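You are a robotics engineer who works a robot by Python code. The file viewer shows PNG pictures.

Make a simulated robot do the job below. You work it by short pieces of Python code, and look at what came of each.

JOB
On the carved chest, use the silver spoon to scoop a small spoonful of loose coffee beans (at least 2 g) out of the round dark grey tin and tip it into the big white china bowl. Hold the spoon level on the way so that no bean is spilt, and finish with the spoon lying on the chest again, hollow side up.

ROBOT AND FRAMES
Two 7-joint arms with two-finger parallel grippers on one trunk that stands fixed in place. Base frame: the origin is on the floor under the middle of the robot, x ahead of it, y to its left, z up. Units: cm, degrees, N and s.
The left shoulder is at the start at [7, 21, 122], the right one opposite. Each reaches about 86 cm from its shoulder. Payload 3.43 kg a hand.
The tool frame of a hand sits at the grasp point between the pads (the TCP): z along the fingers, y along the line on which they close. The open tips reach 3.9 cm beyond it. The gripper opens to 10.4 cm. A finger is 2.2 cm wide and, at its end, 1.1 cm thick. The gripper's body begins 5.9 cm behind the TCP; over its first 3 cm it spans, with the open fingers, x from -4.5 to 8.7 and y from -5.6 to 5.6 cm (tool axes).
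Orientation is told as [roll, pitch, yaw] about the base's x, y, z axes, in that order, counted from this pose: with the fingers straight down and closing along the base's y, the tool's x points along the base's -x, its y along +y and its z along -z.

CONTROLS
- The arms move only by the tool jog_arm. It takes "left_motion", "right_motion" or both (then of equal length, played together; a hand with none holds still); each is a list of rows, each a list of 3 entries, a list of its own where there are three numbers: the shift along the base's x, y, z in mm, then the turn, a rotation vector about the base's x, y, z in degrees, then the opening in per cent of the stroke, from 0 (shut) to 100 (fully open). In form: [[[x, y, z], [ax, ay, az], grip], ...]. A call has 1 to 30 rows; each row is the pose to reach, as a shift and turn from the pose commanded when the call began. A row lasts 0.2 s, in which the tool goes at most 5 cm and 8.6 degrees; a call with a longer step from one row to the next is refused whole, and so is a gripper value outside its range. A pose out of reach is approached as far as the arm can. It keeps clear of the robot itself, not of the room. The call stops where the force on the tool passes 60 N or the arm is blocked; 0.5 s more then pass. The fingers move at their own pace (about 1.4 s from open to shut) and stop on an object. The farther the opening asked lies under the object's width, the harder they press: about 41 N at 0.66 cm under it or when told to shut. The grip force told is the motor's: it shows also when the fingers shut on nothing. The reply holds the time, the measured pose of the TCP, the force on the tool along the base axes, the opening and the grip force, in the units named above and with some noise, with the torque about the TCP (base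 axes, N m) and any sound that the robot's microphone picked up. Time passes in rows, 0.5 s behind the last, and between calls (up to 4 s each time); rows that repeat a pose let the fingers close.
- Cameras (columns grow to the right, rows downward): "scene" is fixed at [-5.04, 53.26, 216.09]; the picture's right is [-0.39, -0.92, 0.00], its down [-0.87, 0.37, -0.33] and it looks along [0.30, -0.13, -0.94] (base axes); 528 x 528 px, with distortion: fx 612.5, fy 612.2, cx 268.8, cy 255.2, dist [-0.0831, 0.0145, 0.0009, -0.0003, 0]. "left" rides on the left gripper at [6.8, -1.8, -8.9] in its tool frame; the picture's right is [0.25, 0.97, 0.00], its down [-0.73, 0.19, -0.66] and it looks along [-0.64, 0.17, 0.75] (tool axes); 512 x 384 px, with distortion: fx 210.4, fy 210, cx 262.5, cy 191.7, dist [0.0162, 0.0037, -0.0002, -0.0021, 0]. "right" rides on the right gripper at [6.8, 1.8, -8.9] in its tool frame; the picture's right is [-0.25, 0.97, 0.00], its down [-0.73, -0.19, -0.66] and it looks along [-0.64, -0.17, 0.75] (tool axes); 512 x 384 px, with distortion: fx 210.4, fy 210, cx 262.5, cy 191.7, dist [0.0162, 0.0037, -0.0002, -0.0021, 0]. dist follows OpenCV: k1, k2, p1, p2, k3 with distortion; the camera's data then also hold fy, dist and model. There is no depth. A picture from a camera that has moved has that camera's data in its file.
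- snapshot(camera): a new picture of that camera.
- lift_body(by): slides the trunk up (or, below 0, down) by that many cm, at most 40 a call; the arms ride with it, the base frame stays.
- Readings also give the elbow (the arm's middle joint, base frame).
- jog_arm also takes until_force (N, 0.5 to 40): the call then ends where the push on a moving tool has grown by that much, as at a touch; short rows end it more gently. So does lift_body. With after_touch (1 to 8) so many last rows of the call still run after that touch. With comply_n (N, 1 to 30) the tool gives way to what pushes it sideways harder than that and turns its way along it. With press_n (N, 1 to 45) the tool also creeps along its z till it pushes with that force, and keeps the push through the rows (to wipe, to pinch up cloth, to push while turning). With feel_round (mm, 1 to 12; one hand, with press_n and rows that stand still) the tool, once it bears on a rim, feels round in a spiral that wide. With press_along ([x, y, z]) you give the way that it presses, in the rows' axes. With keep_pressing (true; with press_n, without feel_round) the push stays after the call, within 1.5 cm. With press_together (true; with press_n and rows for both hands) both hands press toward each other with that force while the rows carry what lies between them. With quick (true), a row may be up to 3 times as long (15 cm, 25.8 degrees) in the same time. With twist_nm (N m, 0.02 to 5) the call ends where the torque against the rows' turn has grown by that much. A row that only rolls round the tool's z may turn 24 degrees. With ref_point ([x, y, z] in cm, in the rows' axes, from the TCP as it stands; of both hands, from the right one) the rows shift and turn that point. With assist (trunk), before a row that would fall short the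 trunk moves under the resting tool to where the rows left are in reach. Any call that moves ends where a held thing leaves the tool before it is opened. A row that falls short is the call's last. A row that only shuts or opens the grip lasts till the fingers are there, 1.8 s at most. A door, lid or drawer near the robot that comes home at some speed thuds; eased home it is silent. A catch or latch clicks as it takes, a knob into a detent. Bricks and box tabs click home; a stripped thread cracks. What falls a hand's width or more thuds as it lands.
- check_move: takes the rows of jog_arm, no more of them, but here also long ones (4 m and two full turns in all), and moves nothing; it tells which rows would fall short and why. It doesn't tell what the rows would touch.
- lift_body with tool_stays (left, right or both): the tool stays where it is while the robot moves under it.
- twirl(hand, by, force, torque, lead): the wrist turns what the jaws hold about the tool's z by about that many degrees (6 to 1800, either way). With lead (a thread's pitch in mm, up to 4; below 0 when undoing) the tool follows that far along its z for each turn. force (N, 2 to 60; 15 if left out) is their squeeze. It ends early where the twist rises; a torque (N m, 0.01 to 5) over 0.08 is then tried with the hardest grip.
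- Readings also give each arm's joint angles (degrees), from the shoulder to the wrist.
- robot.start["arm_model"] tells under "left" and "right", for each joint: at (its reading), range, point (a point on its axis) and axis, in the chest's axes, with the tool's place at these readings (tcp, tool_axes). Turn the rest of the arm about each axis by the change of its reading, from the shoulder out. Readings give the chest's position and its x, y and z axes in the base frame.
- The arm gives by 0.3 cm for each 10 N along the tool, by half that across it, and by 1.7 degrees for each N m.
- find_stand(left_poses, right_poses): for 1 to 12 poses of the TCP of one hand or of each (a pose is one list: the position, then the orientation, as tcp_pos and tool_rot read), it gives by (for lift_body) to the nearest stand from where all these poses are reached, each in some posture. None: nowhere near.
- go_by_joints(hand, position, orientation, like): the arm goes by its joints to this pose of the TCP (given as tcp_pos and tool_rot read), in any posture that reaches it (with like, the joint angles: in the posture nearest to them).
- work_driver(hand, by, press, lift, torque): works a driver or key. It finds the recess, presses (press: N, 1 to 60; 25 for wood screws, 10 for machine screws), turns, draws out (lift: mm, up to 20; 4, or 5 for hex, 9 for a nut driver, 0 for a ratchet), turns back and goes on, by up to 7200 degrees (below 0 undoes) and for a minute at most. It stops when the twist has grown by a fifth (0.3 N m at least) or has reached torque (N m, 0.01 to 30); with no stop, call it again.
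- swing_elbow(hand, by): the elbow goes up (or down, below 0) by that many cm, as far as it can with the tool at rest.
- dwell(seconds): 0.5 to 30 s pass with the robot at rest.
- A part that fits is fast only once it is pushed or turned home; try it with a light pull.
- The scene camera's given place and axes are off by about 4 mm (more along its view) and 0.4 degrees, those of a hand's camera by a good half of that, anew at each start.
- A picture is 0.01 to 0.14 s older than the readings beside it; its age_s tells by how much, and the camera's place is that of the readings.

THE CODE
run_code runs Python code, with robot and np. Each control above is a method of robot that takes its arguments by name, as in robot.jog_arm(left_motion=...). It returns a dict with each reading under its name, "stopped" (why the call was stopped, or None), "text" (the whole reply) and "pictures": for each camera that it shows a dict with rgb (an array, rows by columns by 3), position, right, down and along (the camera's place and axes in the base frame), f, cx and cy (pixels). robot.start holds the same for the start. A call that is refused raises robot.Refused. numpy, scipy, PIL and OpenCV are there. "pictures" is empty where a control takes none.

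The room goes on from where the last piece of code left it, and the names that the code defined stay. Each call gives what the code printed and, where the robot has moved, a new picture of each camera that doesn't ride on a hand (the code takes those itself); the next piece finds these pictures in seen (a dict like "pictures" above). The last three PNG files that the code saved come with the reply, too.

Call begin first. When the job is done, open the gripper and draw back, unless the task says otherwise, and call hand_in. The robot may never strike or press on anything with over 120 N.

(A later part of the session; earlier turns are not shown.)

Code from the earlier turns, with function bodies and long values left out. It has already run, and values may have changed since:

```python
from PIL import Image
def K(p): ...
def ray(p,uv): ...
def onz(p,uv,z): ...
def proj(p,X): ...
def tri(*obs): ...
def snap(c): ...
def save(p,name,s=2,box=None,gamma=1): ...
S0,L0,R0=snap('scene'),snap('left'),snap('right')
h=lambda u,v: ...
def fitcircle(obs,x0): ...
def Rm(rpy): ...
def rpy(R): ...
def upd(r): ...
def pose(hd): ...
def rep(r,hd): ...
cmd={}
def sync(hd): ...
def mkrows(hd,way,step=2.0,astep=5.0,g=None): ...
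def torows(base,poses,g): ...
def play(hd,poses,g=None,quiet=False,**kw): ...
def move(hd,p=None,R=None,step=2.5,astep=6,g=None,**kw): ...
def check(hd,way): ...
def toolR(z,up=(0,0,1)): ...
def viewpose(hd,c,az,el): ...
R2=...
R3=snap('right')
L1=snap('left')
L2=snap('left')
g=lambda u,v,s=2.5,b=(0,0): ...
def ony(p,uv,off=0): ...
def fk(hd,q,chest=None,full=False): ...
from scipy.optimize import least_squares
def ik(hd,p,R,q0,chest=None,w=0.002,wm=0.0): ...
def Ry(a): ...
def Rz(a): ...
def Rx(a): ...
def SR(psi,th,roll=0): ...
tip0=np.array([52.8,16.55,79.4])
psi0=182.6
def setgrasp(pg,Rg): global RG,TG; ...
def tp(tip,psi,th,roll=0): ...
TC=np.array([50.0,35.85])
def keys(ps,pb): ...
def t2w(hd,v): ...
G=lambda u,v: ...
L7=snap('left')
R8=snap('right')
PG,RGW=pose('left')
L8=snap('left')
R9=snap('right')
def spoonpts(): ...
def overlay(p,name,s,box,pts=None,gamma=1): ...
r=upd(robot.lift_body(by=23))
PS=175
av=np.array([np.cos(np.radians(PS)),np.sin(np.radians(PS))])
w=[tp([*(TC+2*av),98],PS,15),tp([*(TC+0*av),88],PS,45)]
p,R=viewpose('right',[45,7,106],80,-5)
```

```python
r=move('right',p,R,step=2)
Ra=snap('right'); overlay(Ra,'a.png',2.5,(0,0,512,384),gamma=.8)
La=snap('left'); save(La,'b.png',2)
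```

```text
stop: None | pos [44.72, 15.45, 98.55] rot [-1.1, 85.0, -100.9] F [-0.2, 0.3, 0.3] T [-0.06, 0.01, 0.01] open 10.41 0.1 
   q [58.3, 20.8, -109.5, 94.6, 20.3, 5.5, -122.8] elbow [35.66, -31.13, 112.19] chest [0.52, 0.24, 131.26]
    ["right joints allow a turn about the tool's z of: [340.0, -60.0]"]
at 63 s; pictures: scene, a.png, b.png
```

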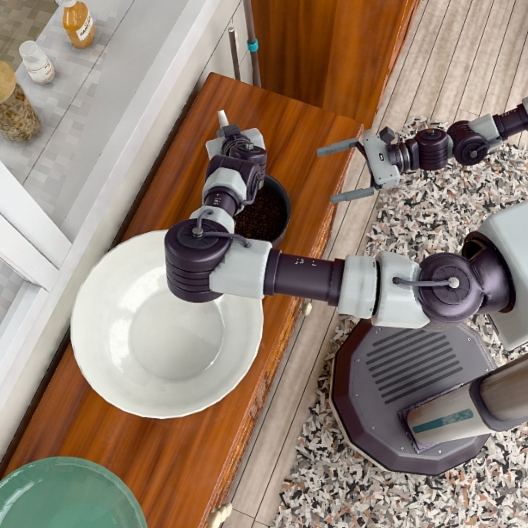

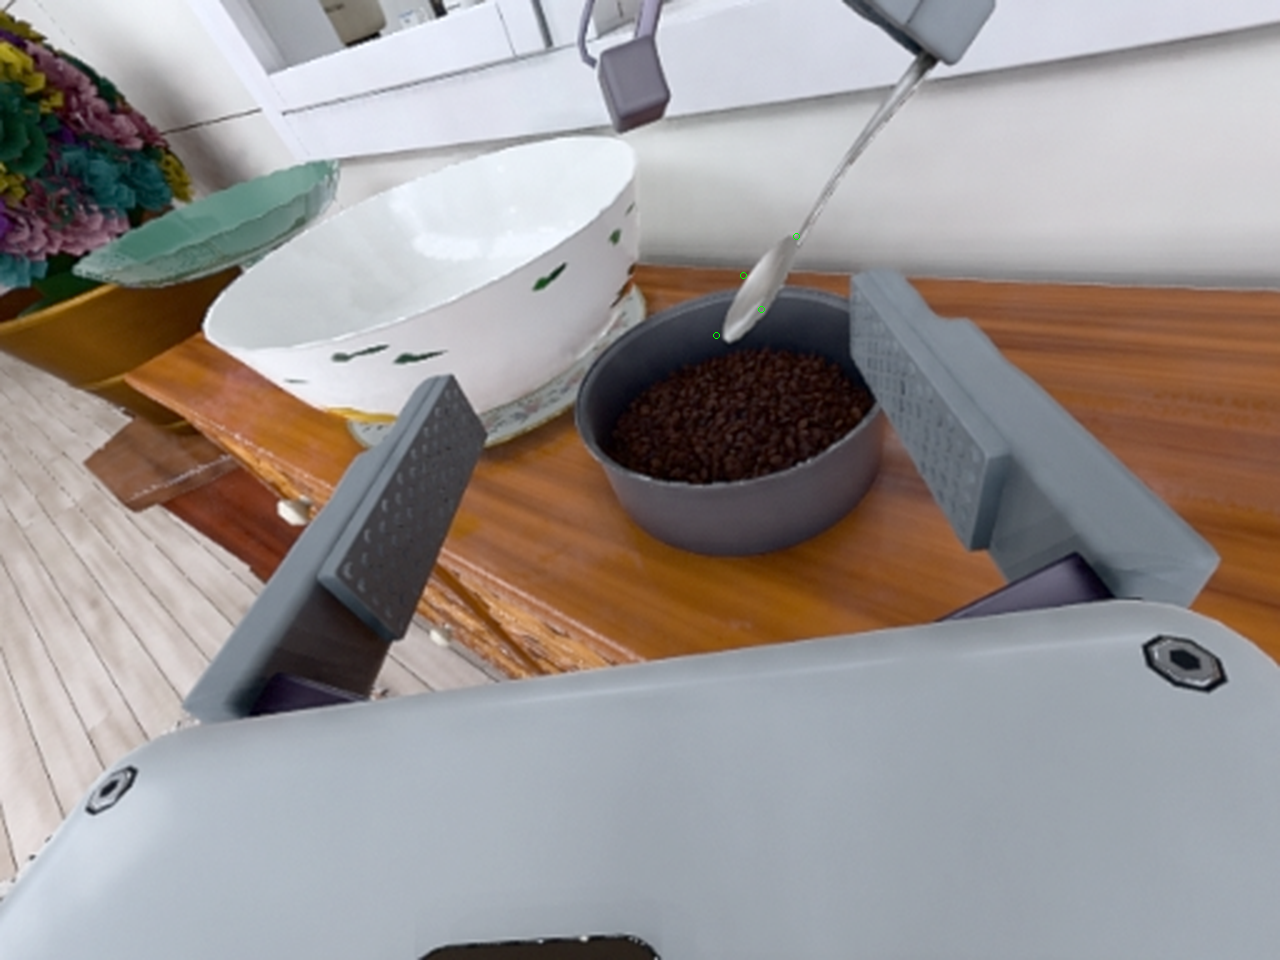

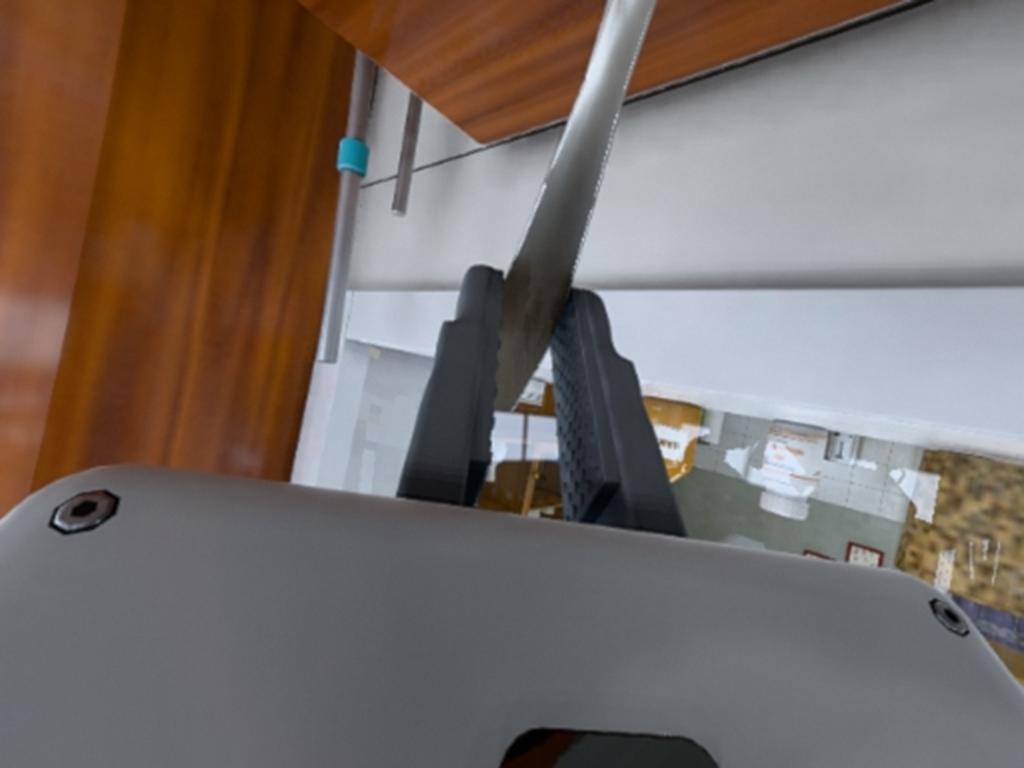

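```python
def circ(c,r,z,n=24): t=np.linspace(0,2*np.pi,n,endpoint=False); return np.c_[c[0]+r*np.cos(t),c[1]+r*np.sin(t),np.full(n,z)]
overlay(Ra,'a.png',7,(220,70,380,230),np.r_[spoonpts(),circ(TC,10.38,85.76),circ(TC,9.6,80.5)[2:11]],gamma=.7)
overlay(L1,'b.png',6,(170,0,350,180),np.r_[circ(TC,10.38,85.76),circ(TC,9.6,80.5)],gamma=.6)
```

```text
at 63 s; pictures: a.png, b.png
```

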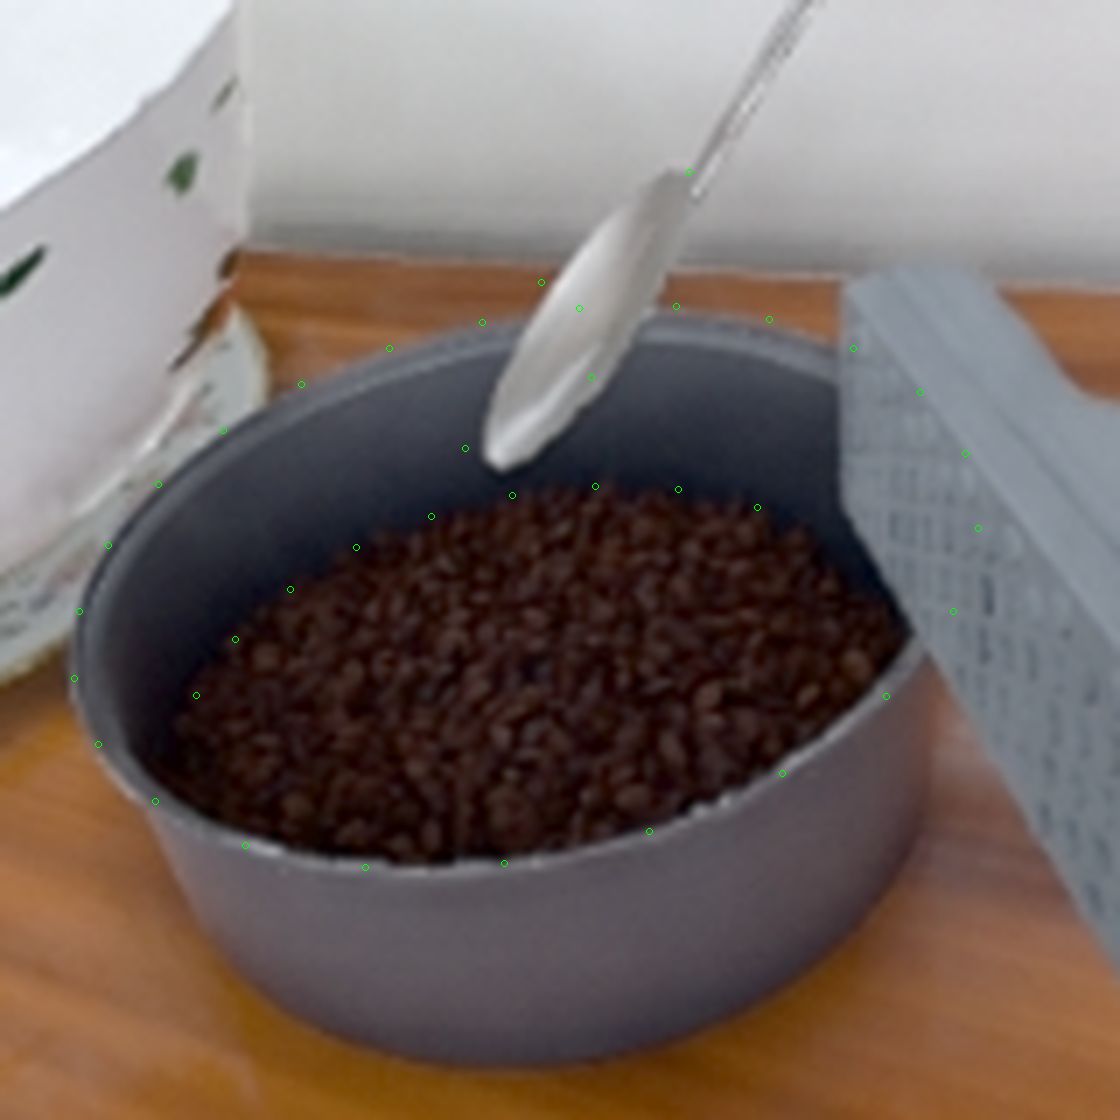

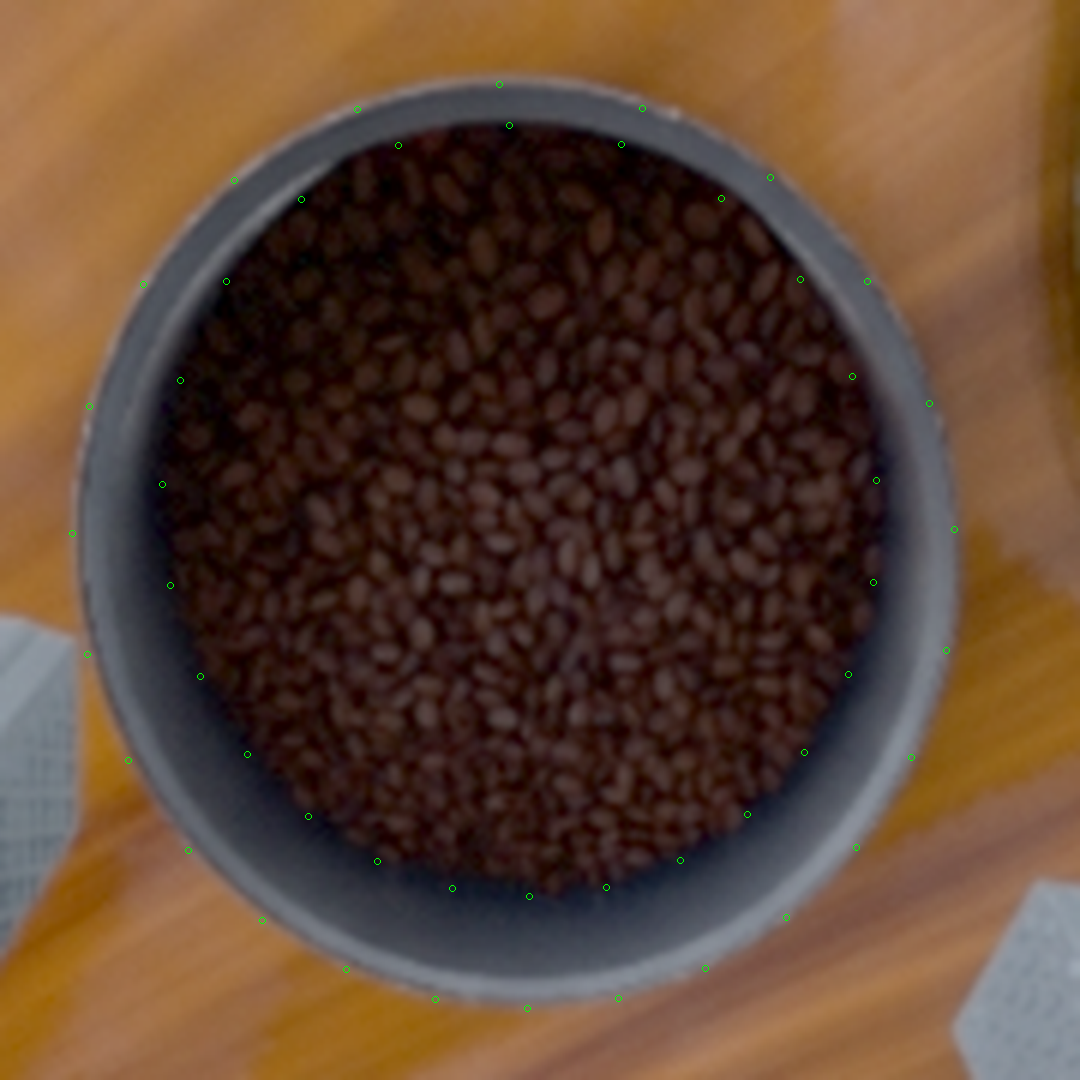

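```python
S_0=SR(psi0,0)
pl,Rl=pose('left'); Sa=Rl@RG.T; tipa=pl-Sa@TG
views=[(L2,tip0,S_0,[g(*a,7,(170,50)) for a in [(370,111),(310,135),(272,210),(263,290),(280,385),(325,452),(410,448),(462,375),(480,290),(466,195),(425,130)]]),
(R0,tip0,S_0,[g(*a,5,(270,0)) for a in [(273,117),(232,145),(212,230),(228,305),(262,339),(318,305),(337,220),(320,145)]]),
(R2,tip0,S_0,[g(*a,7,(220,140)) for a in [(154,540),(180,490),(240,443),(320,415),(372,422),(170,566),(250,557),(330,515)]]),
(R3,tip0,S_0,[g(*a,7,(190,70)) for a in [(105,518),(150,470),(230,420),(330,383),(390,380)]]),
(Ra,tipa,Sa,[g(*a,7,(220,70)) for a in [(497,468),(484,430),(510,350),(570,265),(630,203),(672,171)]])]
def rim(x,n=200):
    t=np.linspace(0,2*np.pi,n); return (np.c_[x[3]*np.cos(t),x[4]*np.sin(t),0*t])@(Ry(x[5])@Rx(x[6])).T+x[:3]
def f(x):
    e=[]
    for P,t_,S,uvs in views:
        c=proj(P,rim(x,1500)@S.T+t_)
        e+= [np.min(np.linalg.norm(c-uv,axis=1)) for uv in uvs]
    return np.r_[e,x[6]*0.3]
rr=least_squares(f,[-3.5,0,-.3,3.5,2.2,-3,0],diff_step=None,x_scale=[1,1,1,1,1,10,10],method='trf',jac='3-point')
print(rr.x,rr.fun.round(1))
```

```text
[-3.4  -0.01 -0.38  3.49  2.23  0.62  1.12] [0.5 0.6 0.1 0.5 0.5 0.1 0.6 0.1 0.6 1.1 1.2 2.1 0.2 0.4 0.8 1.2 0.3 0.3
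 0.8 0.2 0.  0.2 0.2 0.2 0.1 0.7 0.6 0.4 0.7 1.2 1.1 0.1 0.  0.8 0.2 1.1
 1.8 0.4 0.3]
at 63 s; pictures: none, as the robot has not moved
```

```python
tip0=np.array([52.72,16.55,79.0]); setgrasp(PG,RGW); print(TG)
def spoonpts():
    p,R=pose('left'); S=R@RG.T; tip=p-S@TG
    loc=np.array([[0,0,0],[-7,0,-.1],[-22.05,0,-.65],[-3.5,2.23,0],[-3.5,-2.23,0]])
    return tip+loc@S.T
und=np.array([[-s,0,np.interp(s,[0,1,2,3.5,5,7,10,13.5,15.9,16,18.4,18.5,22],[-.1,-.65,-.95,-1.1,-.95,-.45,-.05,-.25,-.45,-1.1,-1.1,-.7,-.95])] for s in np.arange(0,22.1,.25)])
def clear(u,z,th):
    P=und@SR(PS,th).T+np.r_[TC+u*av,z]; r=np.linalg.norm(P[:,:2]-TC,axis=1)
    i=np.argmin(np.hypot(r-10.1,P[:,2]-85.6)); 
    return round(float(np.hypot(r[i]-10.1,P[i,2]-85.6)-.3)*np.sign(P[i,2]-85.6-(r[i]-10.1)*0.5),2), round(P[:,2].min(),2)
path=[(-2,82.5,46),(0.3,79.4,41),(3.5,79.2,33),(6.8,79.3,27),(7.5,81,21),(7.5,83,15),(7.3,85.5,7),(7,88,0)]
for k in path: print(k,clear(*k))
sp=lambda u,z,th,roll=0: tp([*(TC+u*av),z],PS,th,roll)
check('left',[sp(*k) for k in path])
r=play('left',mkrows('left',[sp(*path[0])],1,3))
def look(n='a.png',box=(220,70,380,230),s=7):
    P=snap('right'); overlay(P,n,s,box,gamma=.7); return P
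r=play('left',mkrows('left',[sp(*path[1])],0.3,1),until_force=4)
Rb=look(); Lb=snap('left'); save(Lb,'b.png',5,(170,0,350,220))
```

```text
[-17.09  -0.     1.64]
(-2, 82.5, 46) (np.float64(3.01), np.float64(82.43))
(0.3, 79.4, 41) (np.float64(1.68), np.float64(79.32))
(3.5, 79.2, 33) (np.float64(1.15), np.float64(79.12))
(6.8, 79.3, 27) (np.float64(0.66), np.float64(79.17))
(7.5, 81, 21) (np.float64(0.62), np.float64(80.75))
(7.5, 83, 15) (np.float64(0.65), np.float64(82.6))
(7.3, 85.5, 7) (np.float64(0.62), np.float64(84.8))
(7, 88, 0) (np.float64(1.0), np.float64(86.9))
every row is in reach
stop: None | pos [62.41, 34.78, 95.97] rot [0.1, -50.5, -5.1] F [-0.5, -0.8, -1.0] T [-0.02, -0.07, 0.01] open 1.98 40.6 
   q [84.5, 58.2, -122.7, 97.3, -4.6, -29.5, 105.8] elbow [27.76, 49.78, 127.46] chest [0.56, 0.23, 131.26]
    ["left joints allow a turn about the tool's z of: [280.0, -70.0]"]
stop: None | pos [61.2, 35.1, 91.84] rot [-0.3, -45.9, -4.9] F [0.2, -0.1, -0.7] T [0.0, 0.05, -0.02] open 1.98 40.3 
   q [81.7, 55.9, -124.3, 93.7, -5.4, -27.3, 107.9] elbow [28.44, 48.92, 125.94] chest [0.49, 0.12, 131.28]
    ["left joints allow a turn about the tool's z of: [290.0, -70.0]"]
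at 68 s; pictures: scene, a.png, b.png
```

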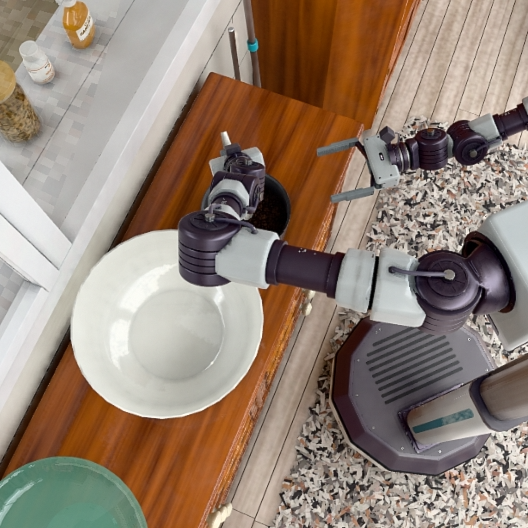

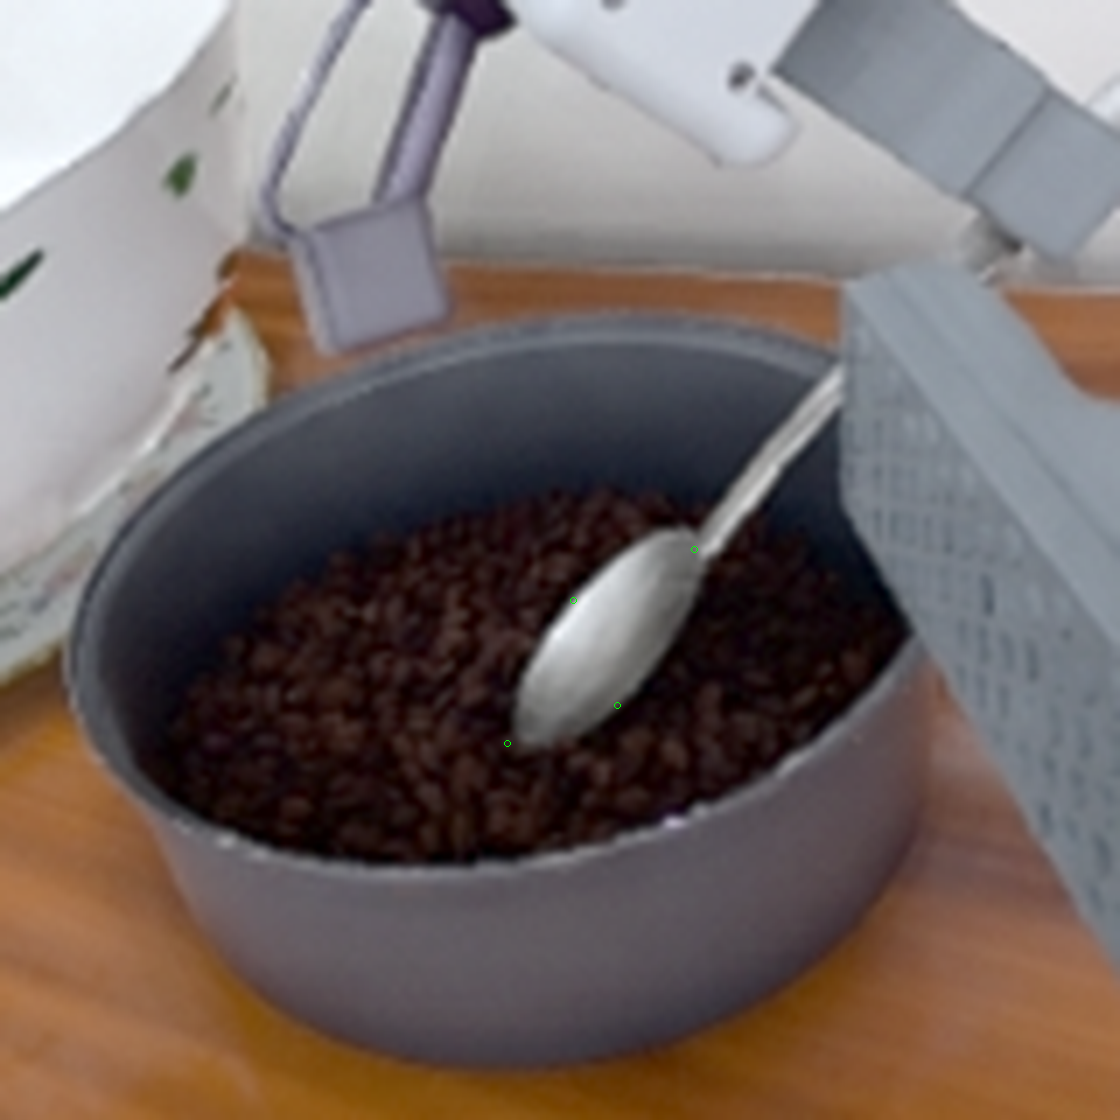

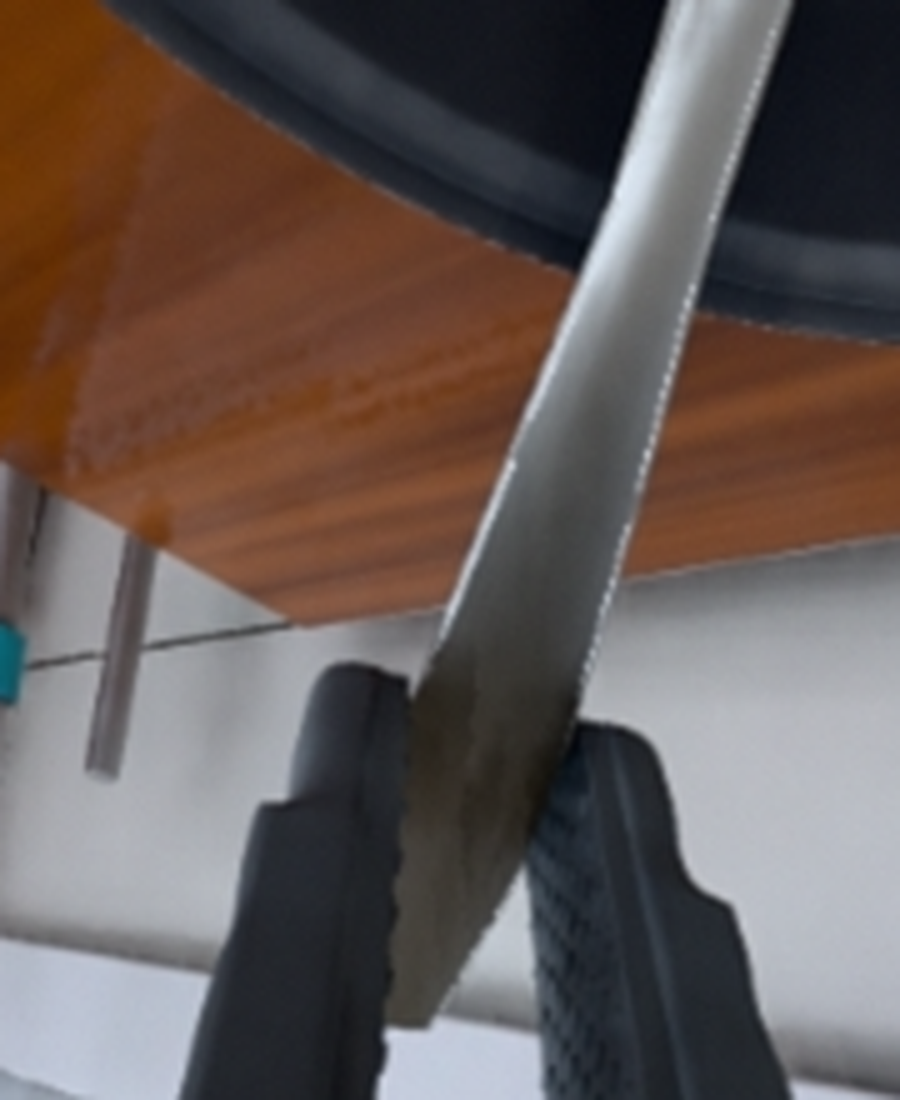

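```python
r=play('left',mkrows('left',[sp(3.5,78.95,34)],0.3,1),until_force=4)
Rb=look('a.png'); 
if not r['stopped']:
    r=play('left',mkrows('left',[sp(6.6,79.0,28.5)],0.3,1),until_force=4)
    Rc=look('b.png')
Lb=snap('left'); save(Lb,'c.png',5,(170,0,350,220))
```

```text
stop: None | pos [59.56, 35.06, 89.93] rot [0.1, -38.5, -5.1] F [-0.3, 0.1, -0.9] T [-0.01, -0.07, -0.02] open 1.98 40.6 
   q [81.1, 55.2, -121.6, 93.1, -15.3, -25.2, 111.3] elbow [29.08, 48.73, 125.79] chest [0.47, 0.13, 130.93]
    ["left joints allow a turn about the tool's z of: [290.0, -70.0]"]
stop: None | pos [57.39, 35.44, 88.74] rot [0.0, -33.3, -5.0] F [0.5, -0.5, -1.4] T [-0.05, -0.08, 0.0] open 1.98 40.8 
   q [81.3, 55.5, -121.3, 93.8, -21.3, -23.5, 113.8] elbow [28.8, 48.59, 125.35] chest [0.47, 0.11, 130.93]
    ["left joints allow a turn about the tool's z of: [290.0, -70.0]"]
at 78 s; pictures: scene, a.png, b.png, c.png
```

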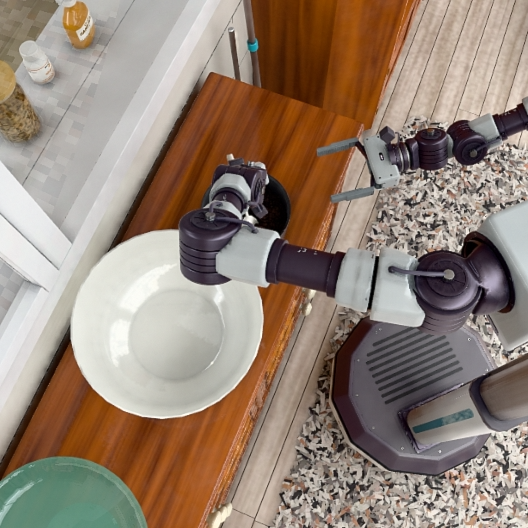

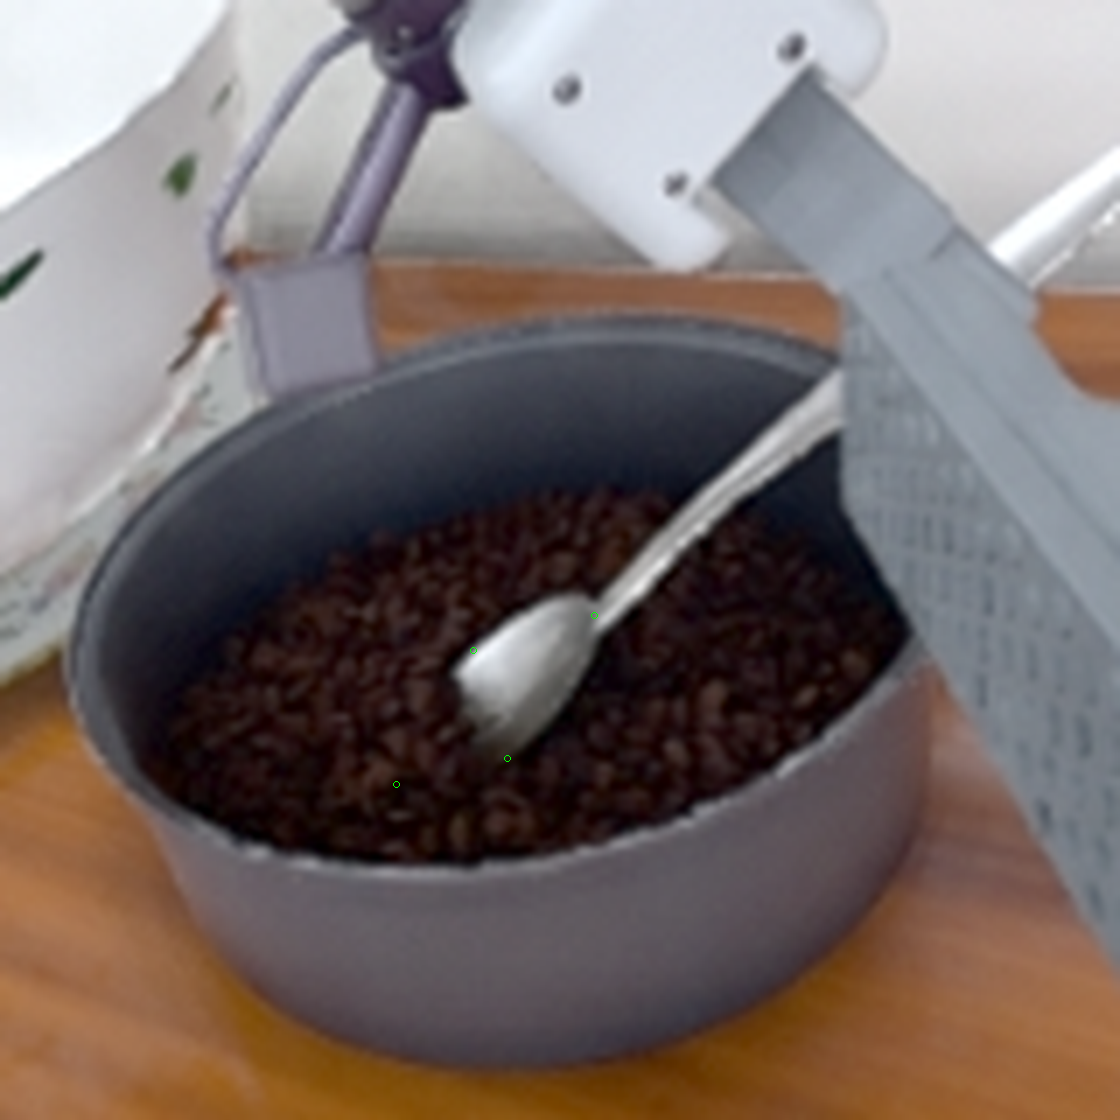

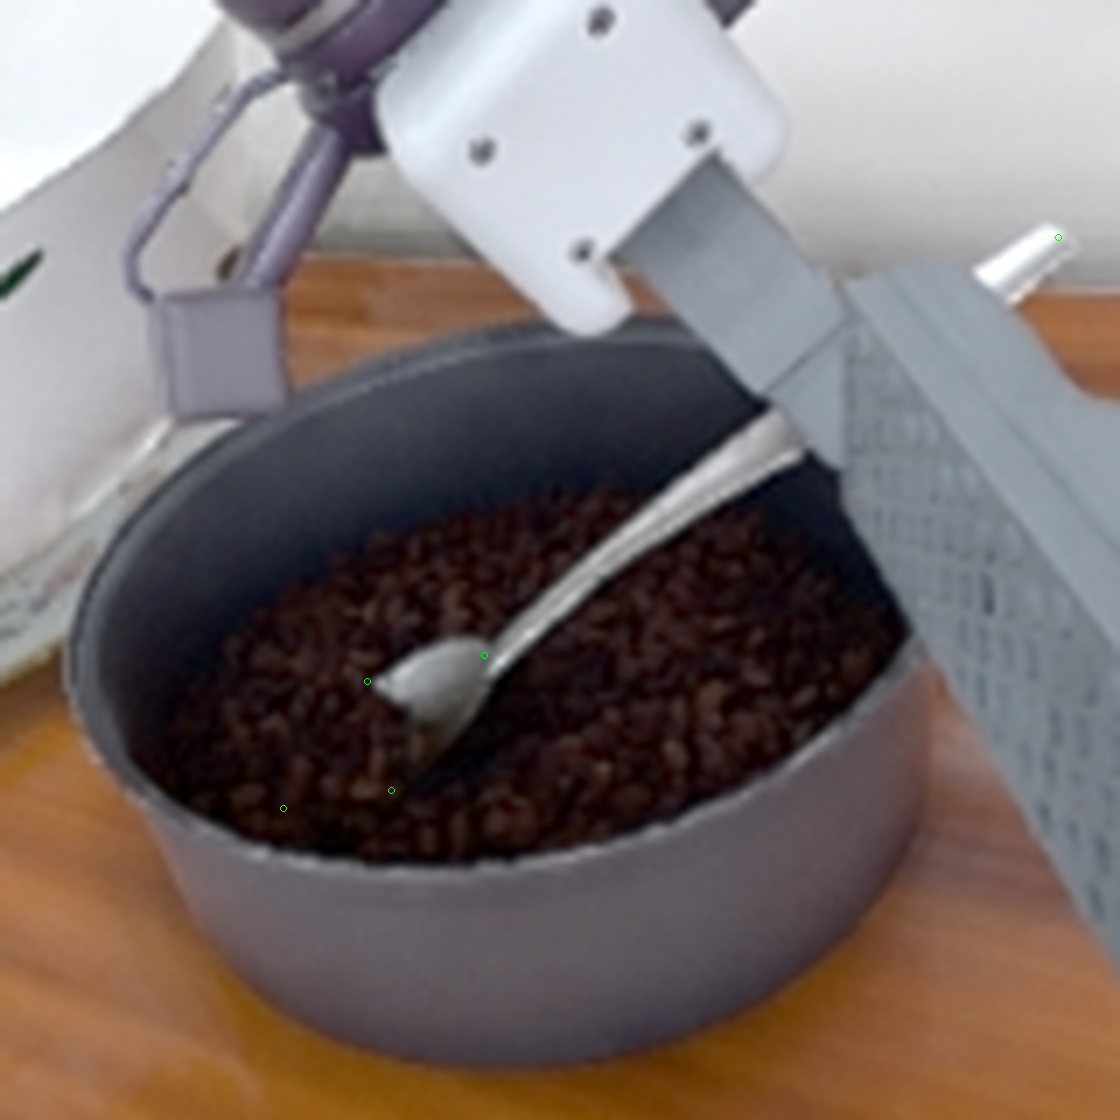

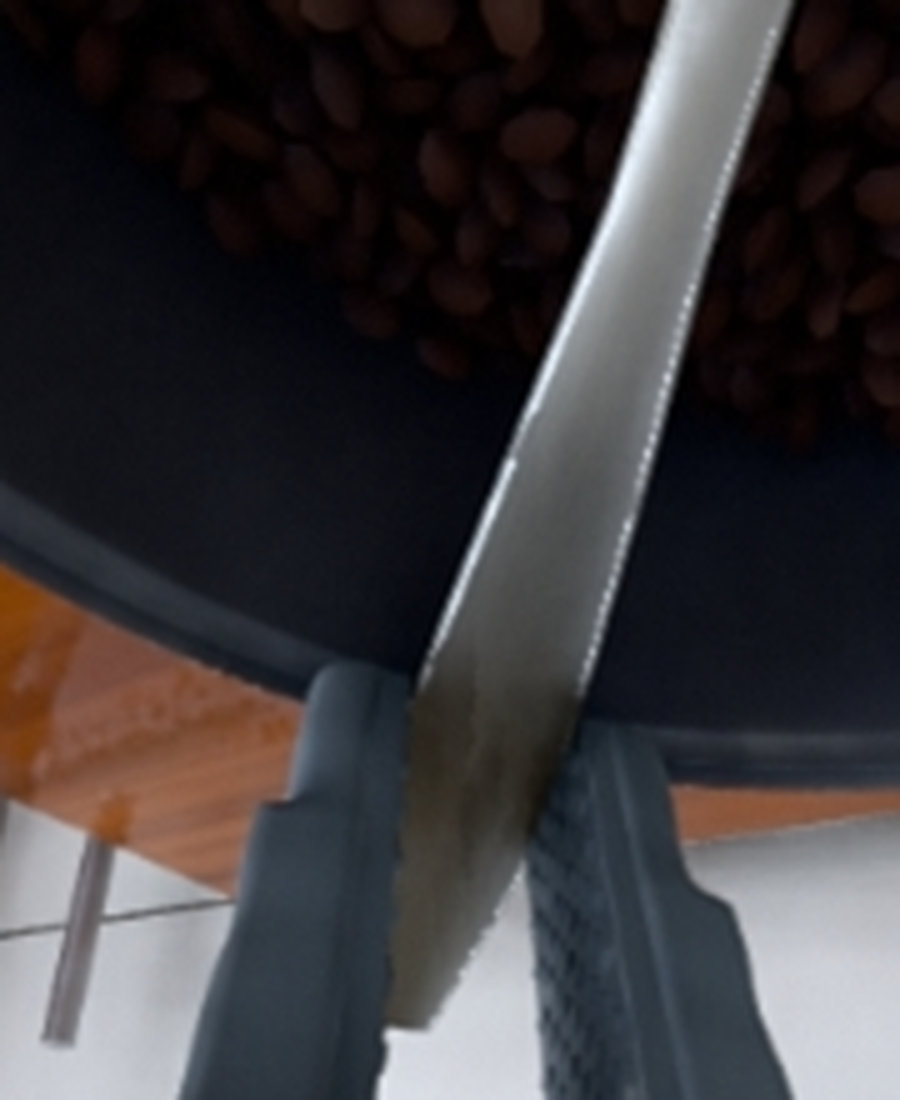

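```python
path2=[(7.8,79.3,26.5),(8,81,20.5),(8,83,14.5),(7.8,85.5,7),(7.0,88,0)]
for k in path2: print(k,clear(*k))
r=play('left',mkrows('left',[sp(*k) for k in path2[:3]],0.3,1),until_force=4)
Rb=look('a.png')
if not r['stopped']:
    r=play('left',mkrows('left',[sp(*k) for k in path2[3:]],0.3,1))
    Rc=look('b.png')
```

```text
(7.8, 79.3, 26.5) (np.float64(1.08), np.float64(79.16))
(8, 81, 20.5) (np.float64(0.68), np.float64(80.74))
(8, 83, 14.5) (np.float64(0.62), np.float64(82.58))
(7.8, 85.5, 7) (np.float64(0.68), np.float64(84.8))
(7.0, 88, 0) (np.float64(1.0), np.float64(86.9))
stop: None | pos [57.9, 35.14, 88.85] rot [-0.2, -18.9, -5.0] F [0.4, -0.1, -0.5] T [0.0, -0.09, -0.01] open 1.98 40.9 
   q [85.4, 48.0, -119.6, 84.0, -40.4, -9.7, 120.5] elbow [32.53, 45.51, 127.35] chest [0.49, 0.11, 130.93]
    ["left joints allow a turn about the tool's z of: [300.0, -60.0]"]
stop: None | pos [59.86, 34.96, 89.88] rot [0.0, -5.0, -5.0] F [-0.4, 0.6, -1.3] T [-0.01, -0.04, 0.02] open 1.98 41.4 
   q [87.0, 35.7, -120.9, 63.4, -54.5, 9.2, 117.5] elbow [37.32, 39.4, 127.45] chest [0.52, 0.08, 130.93]
    ["left joints allow a turn about the tool's z of: [300.0, -70.0]"]
at 88 s; pictures: scene, a.png, b.png
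```

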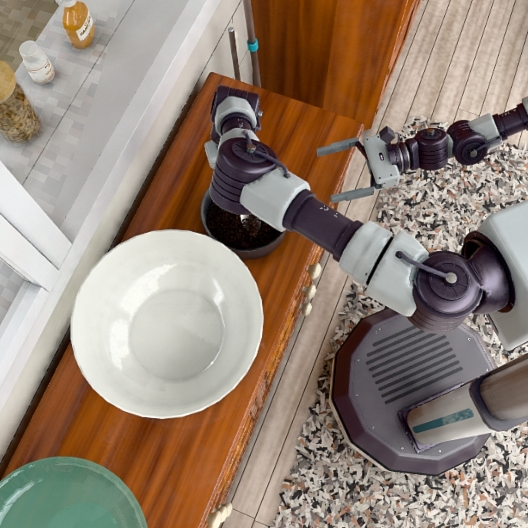

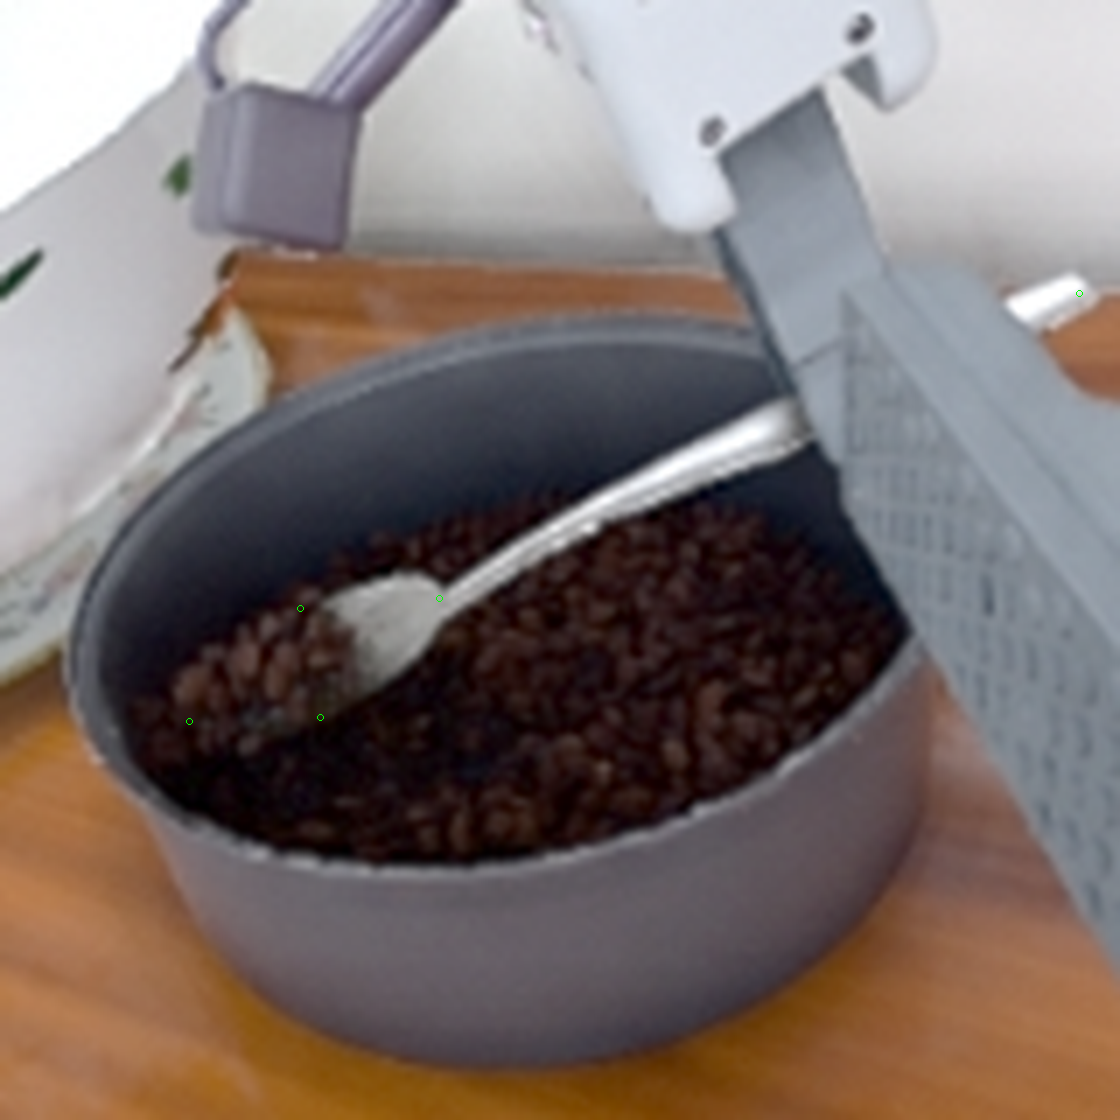

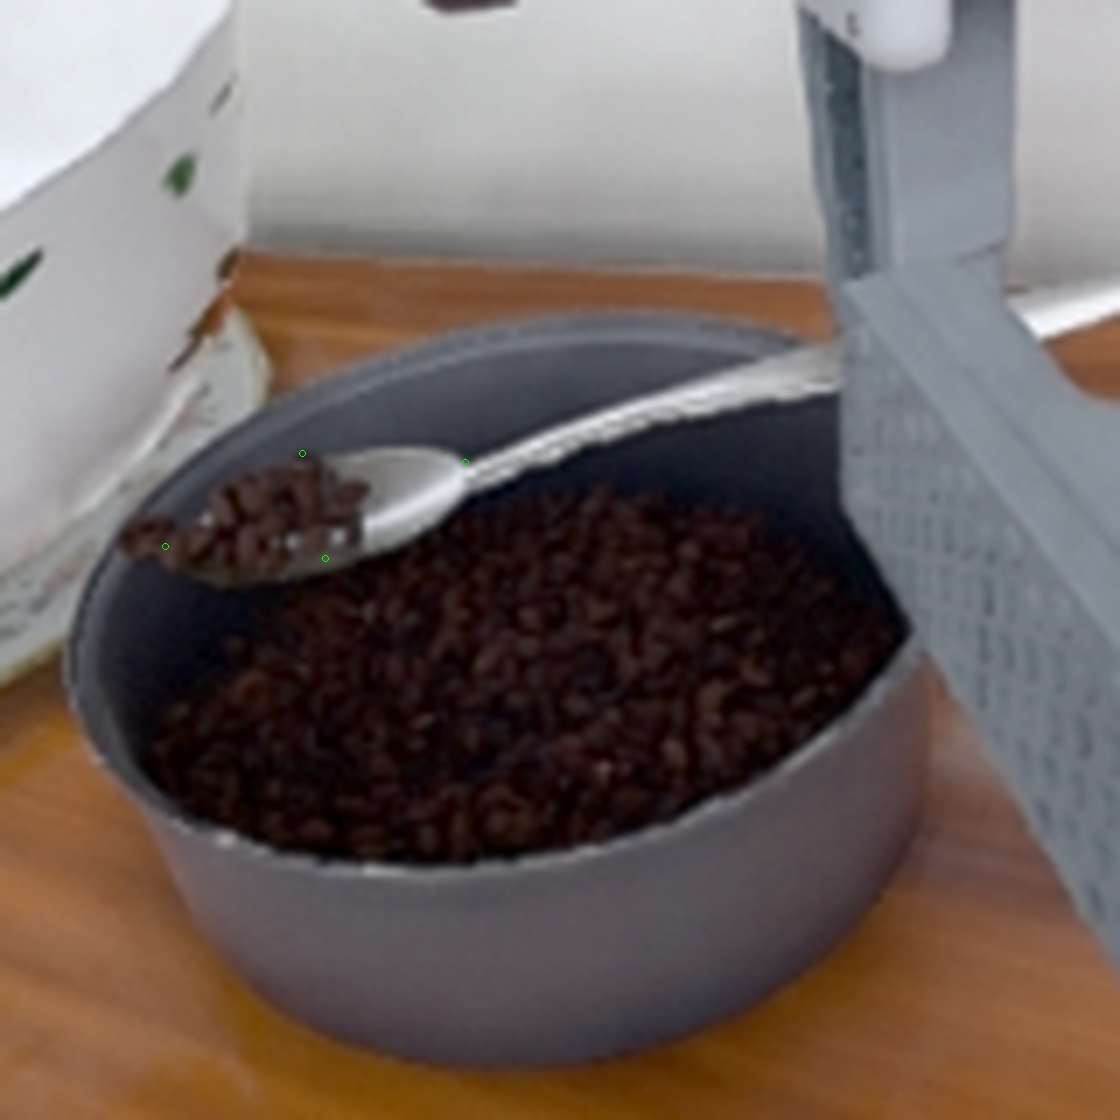

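```python
r=play('left',mkrows('left',[sp(5,89,-2)],0.3,1))
p,R=viewpose('right',[45,19,104],85,-8); print(p)
check('right',[(p,R)])
r=move('right',p,R,step=1,astep=2)
Rd=snap('right'); save(Rd,'a.png',2,gamma=.7)
def crop(P,name,w=40,s=12,gamma=.55):
    c=proj(P,spoonpts()[3:].mean(0))[0].astype(int); save(P,name,s,(c[0]-w,c[1]-int(w*.75),c[0]+w,c[1]+int(w*.75)),gamma=gamma)
crop(Rd,'b.png',45)
```

```text
stop: None | pos [61.75, 34.78, 90.03] rot [-0.2, -2.6, -4.9] F [0.1, 0.4, -1.3] T [0.0, -0.06, -0.05] open 1.98 40.6 
   q [86.2, 29.5, -122.9, 51.2, -56.9, 17.1, 113.4] elbow [38.98, 36.1, 126.85] chest [0.6, 0.21, 131.1]
    ["left joints allow a turn about the tool's z of: [300.0, -90.0]"]
[43.89 26.99 96.03]
every row is in reach
stop: None | pos [43.71, 27.22, 96.08] rot [-0.6, 81.8, -95.5] F [0.5, 0.0, -0.7] T [-0.03, -0.02, -0.01] open 10.41 0.1 
   q [57.3, 2.4, -109.1, 76.6, 15.0, 6.8, -118.9] elbow [36.51, -19.17, 111.02] chest [0.67, 0.33, 131.34]
    ["right joints allow a turn about the tool's z of: [260.0, -80.0]"]
at 94 s; pictures: scene, a.png, b.png
```

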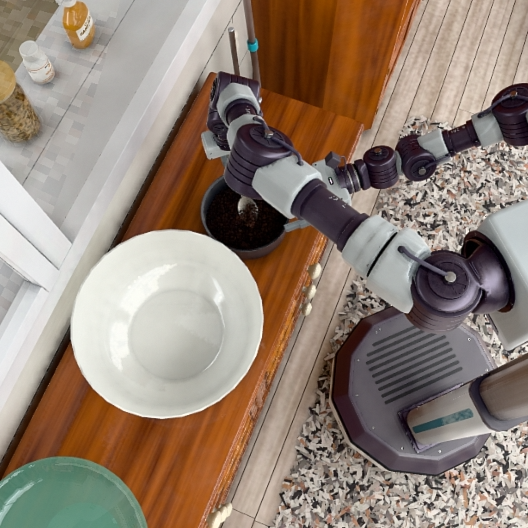

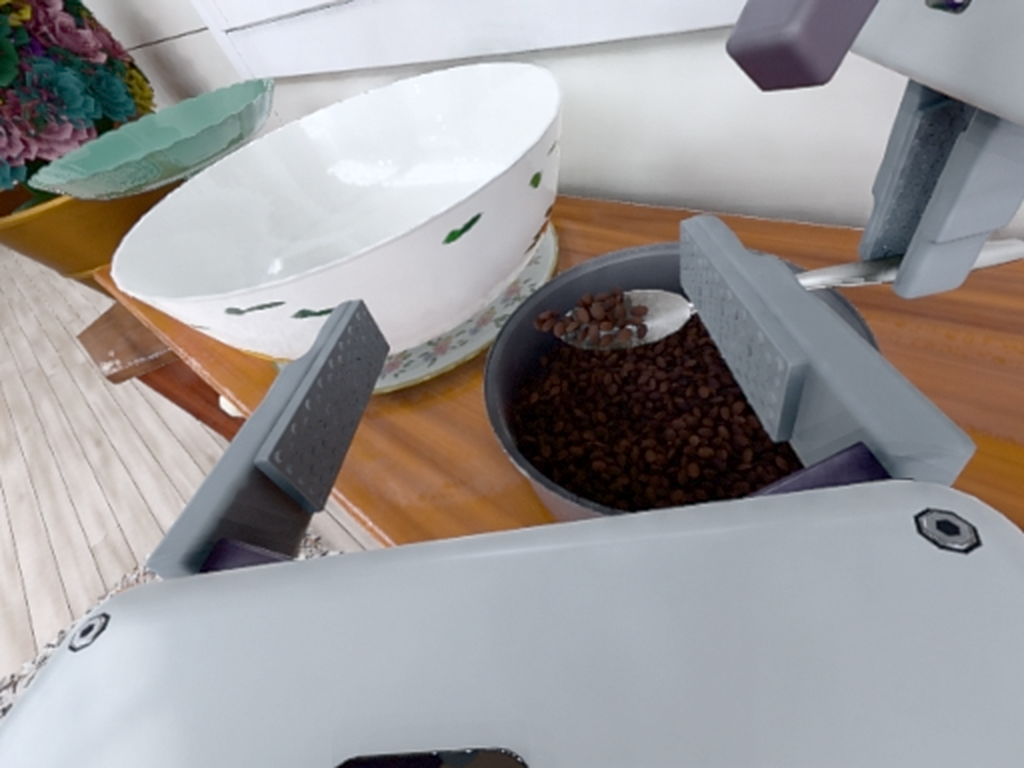

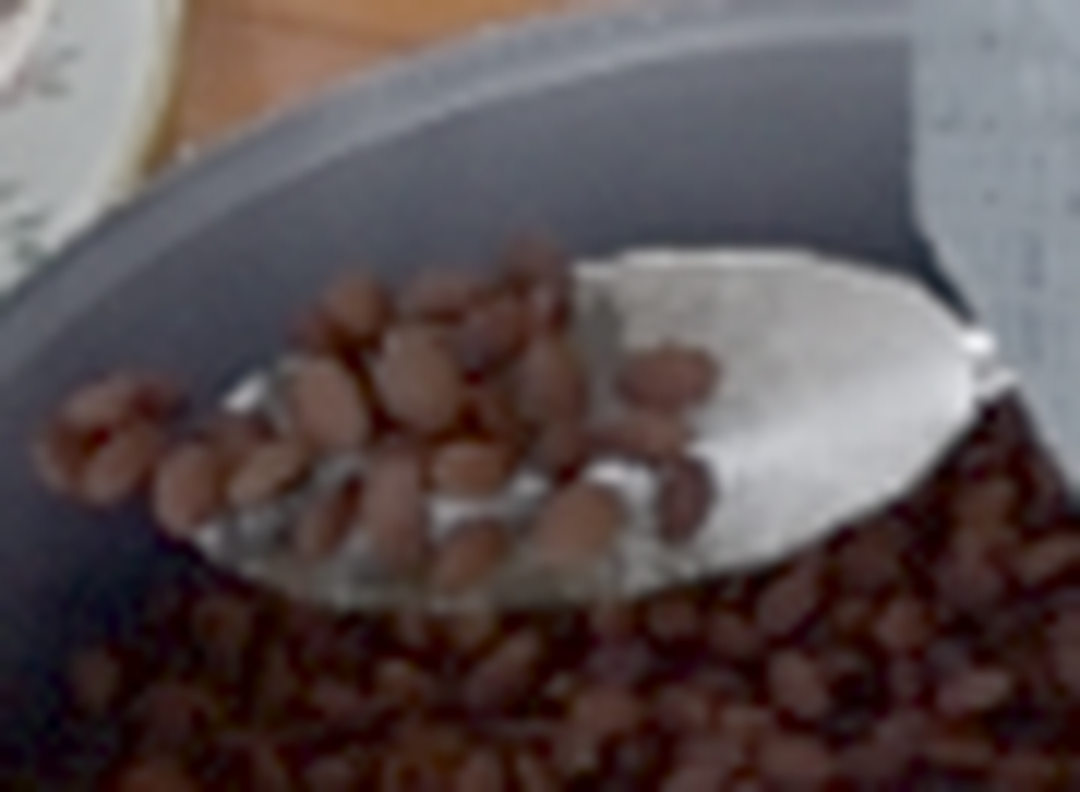

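```python
k=(6,91.8,-12); print(clear(*k)); check('left',[sp(*k)])
r=play('left',mkrows('left',[sp(*k)],0.4,1.2))
Re=snap('right'); crop(Re,'a.png',50,10)
rows=[]
for i in range(4): rows+=[sp(6.5,91.8,-12),sp(6,91.8,-12)]
r=play('left',rows)
Re=snap('right'); crop(Re,'b.png',50,10)
```

```text
(np.float64(1.32), np.float64(86.3))
every row is in reach
stop: None | pos [60.87, 35.0, 89.9] rot [0.1, 7.5, -4.8] F [0.5, -0.4, -1.4] T [0.0, -0.05, -0.05] open 1.98 40.6 
   q [82.5, 16.5, -137.5, 28.0, -62.9, 39.7, 106.8] elbow [40.9, 28.91, 124.22] chest [0.65, 0.32, 131.34]
    ["left joints allow a turn about the tool's z of: [290.0, -70.0]"]
stop: None | pos [60.9, 34.96, 89.88] rot [0.1, 7.5, -4.9] F [0.3, 0.0, -0.6] T [0.01, -0.04, 0.01] open 1.98 41.4 
   q [80.6, 14.7, -136.3, 21.9, -66.3, 40.7, 102.2] elbow [41.06, 27.81, 123.19] chest [0.64, 0.01, 131.3]
    ["left joints allow a turn about the tool's z of: [290.0, -70.0]"]
at 99 s; pictures: scene, a.png, b.png
```

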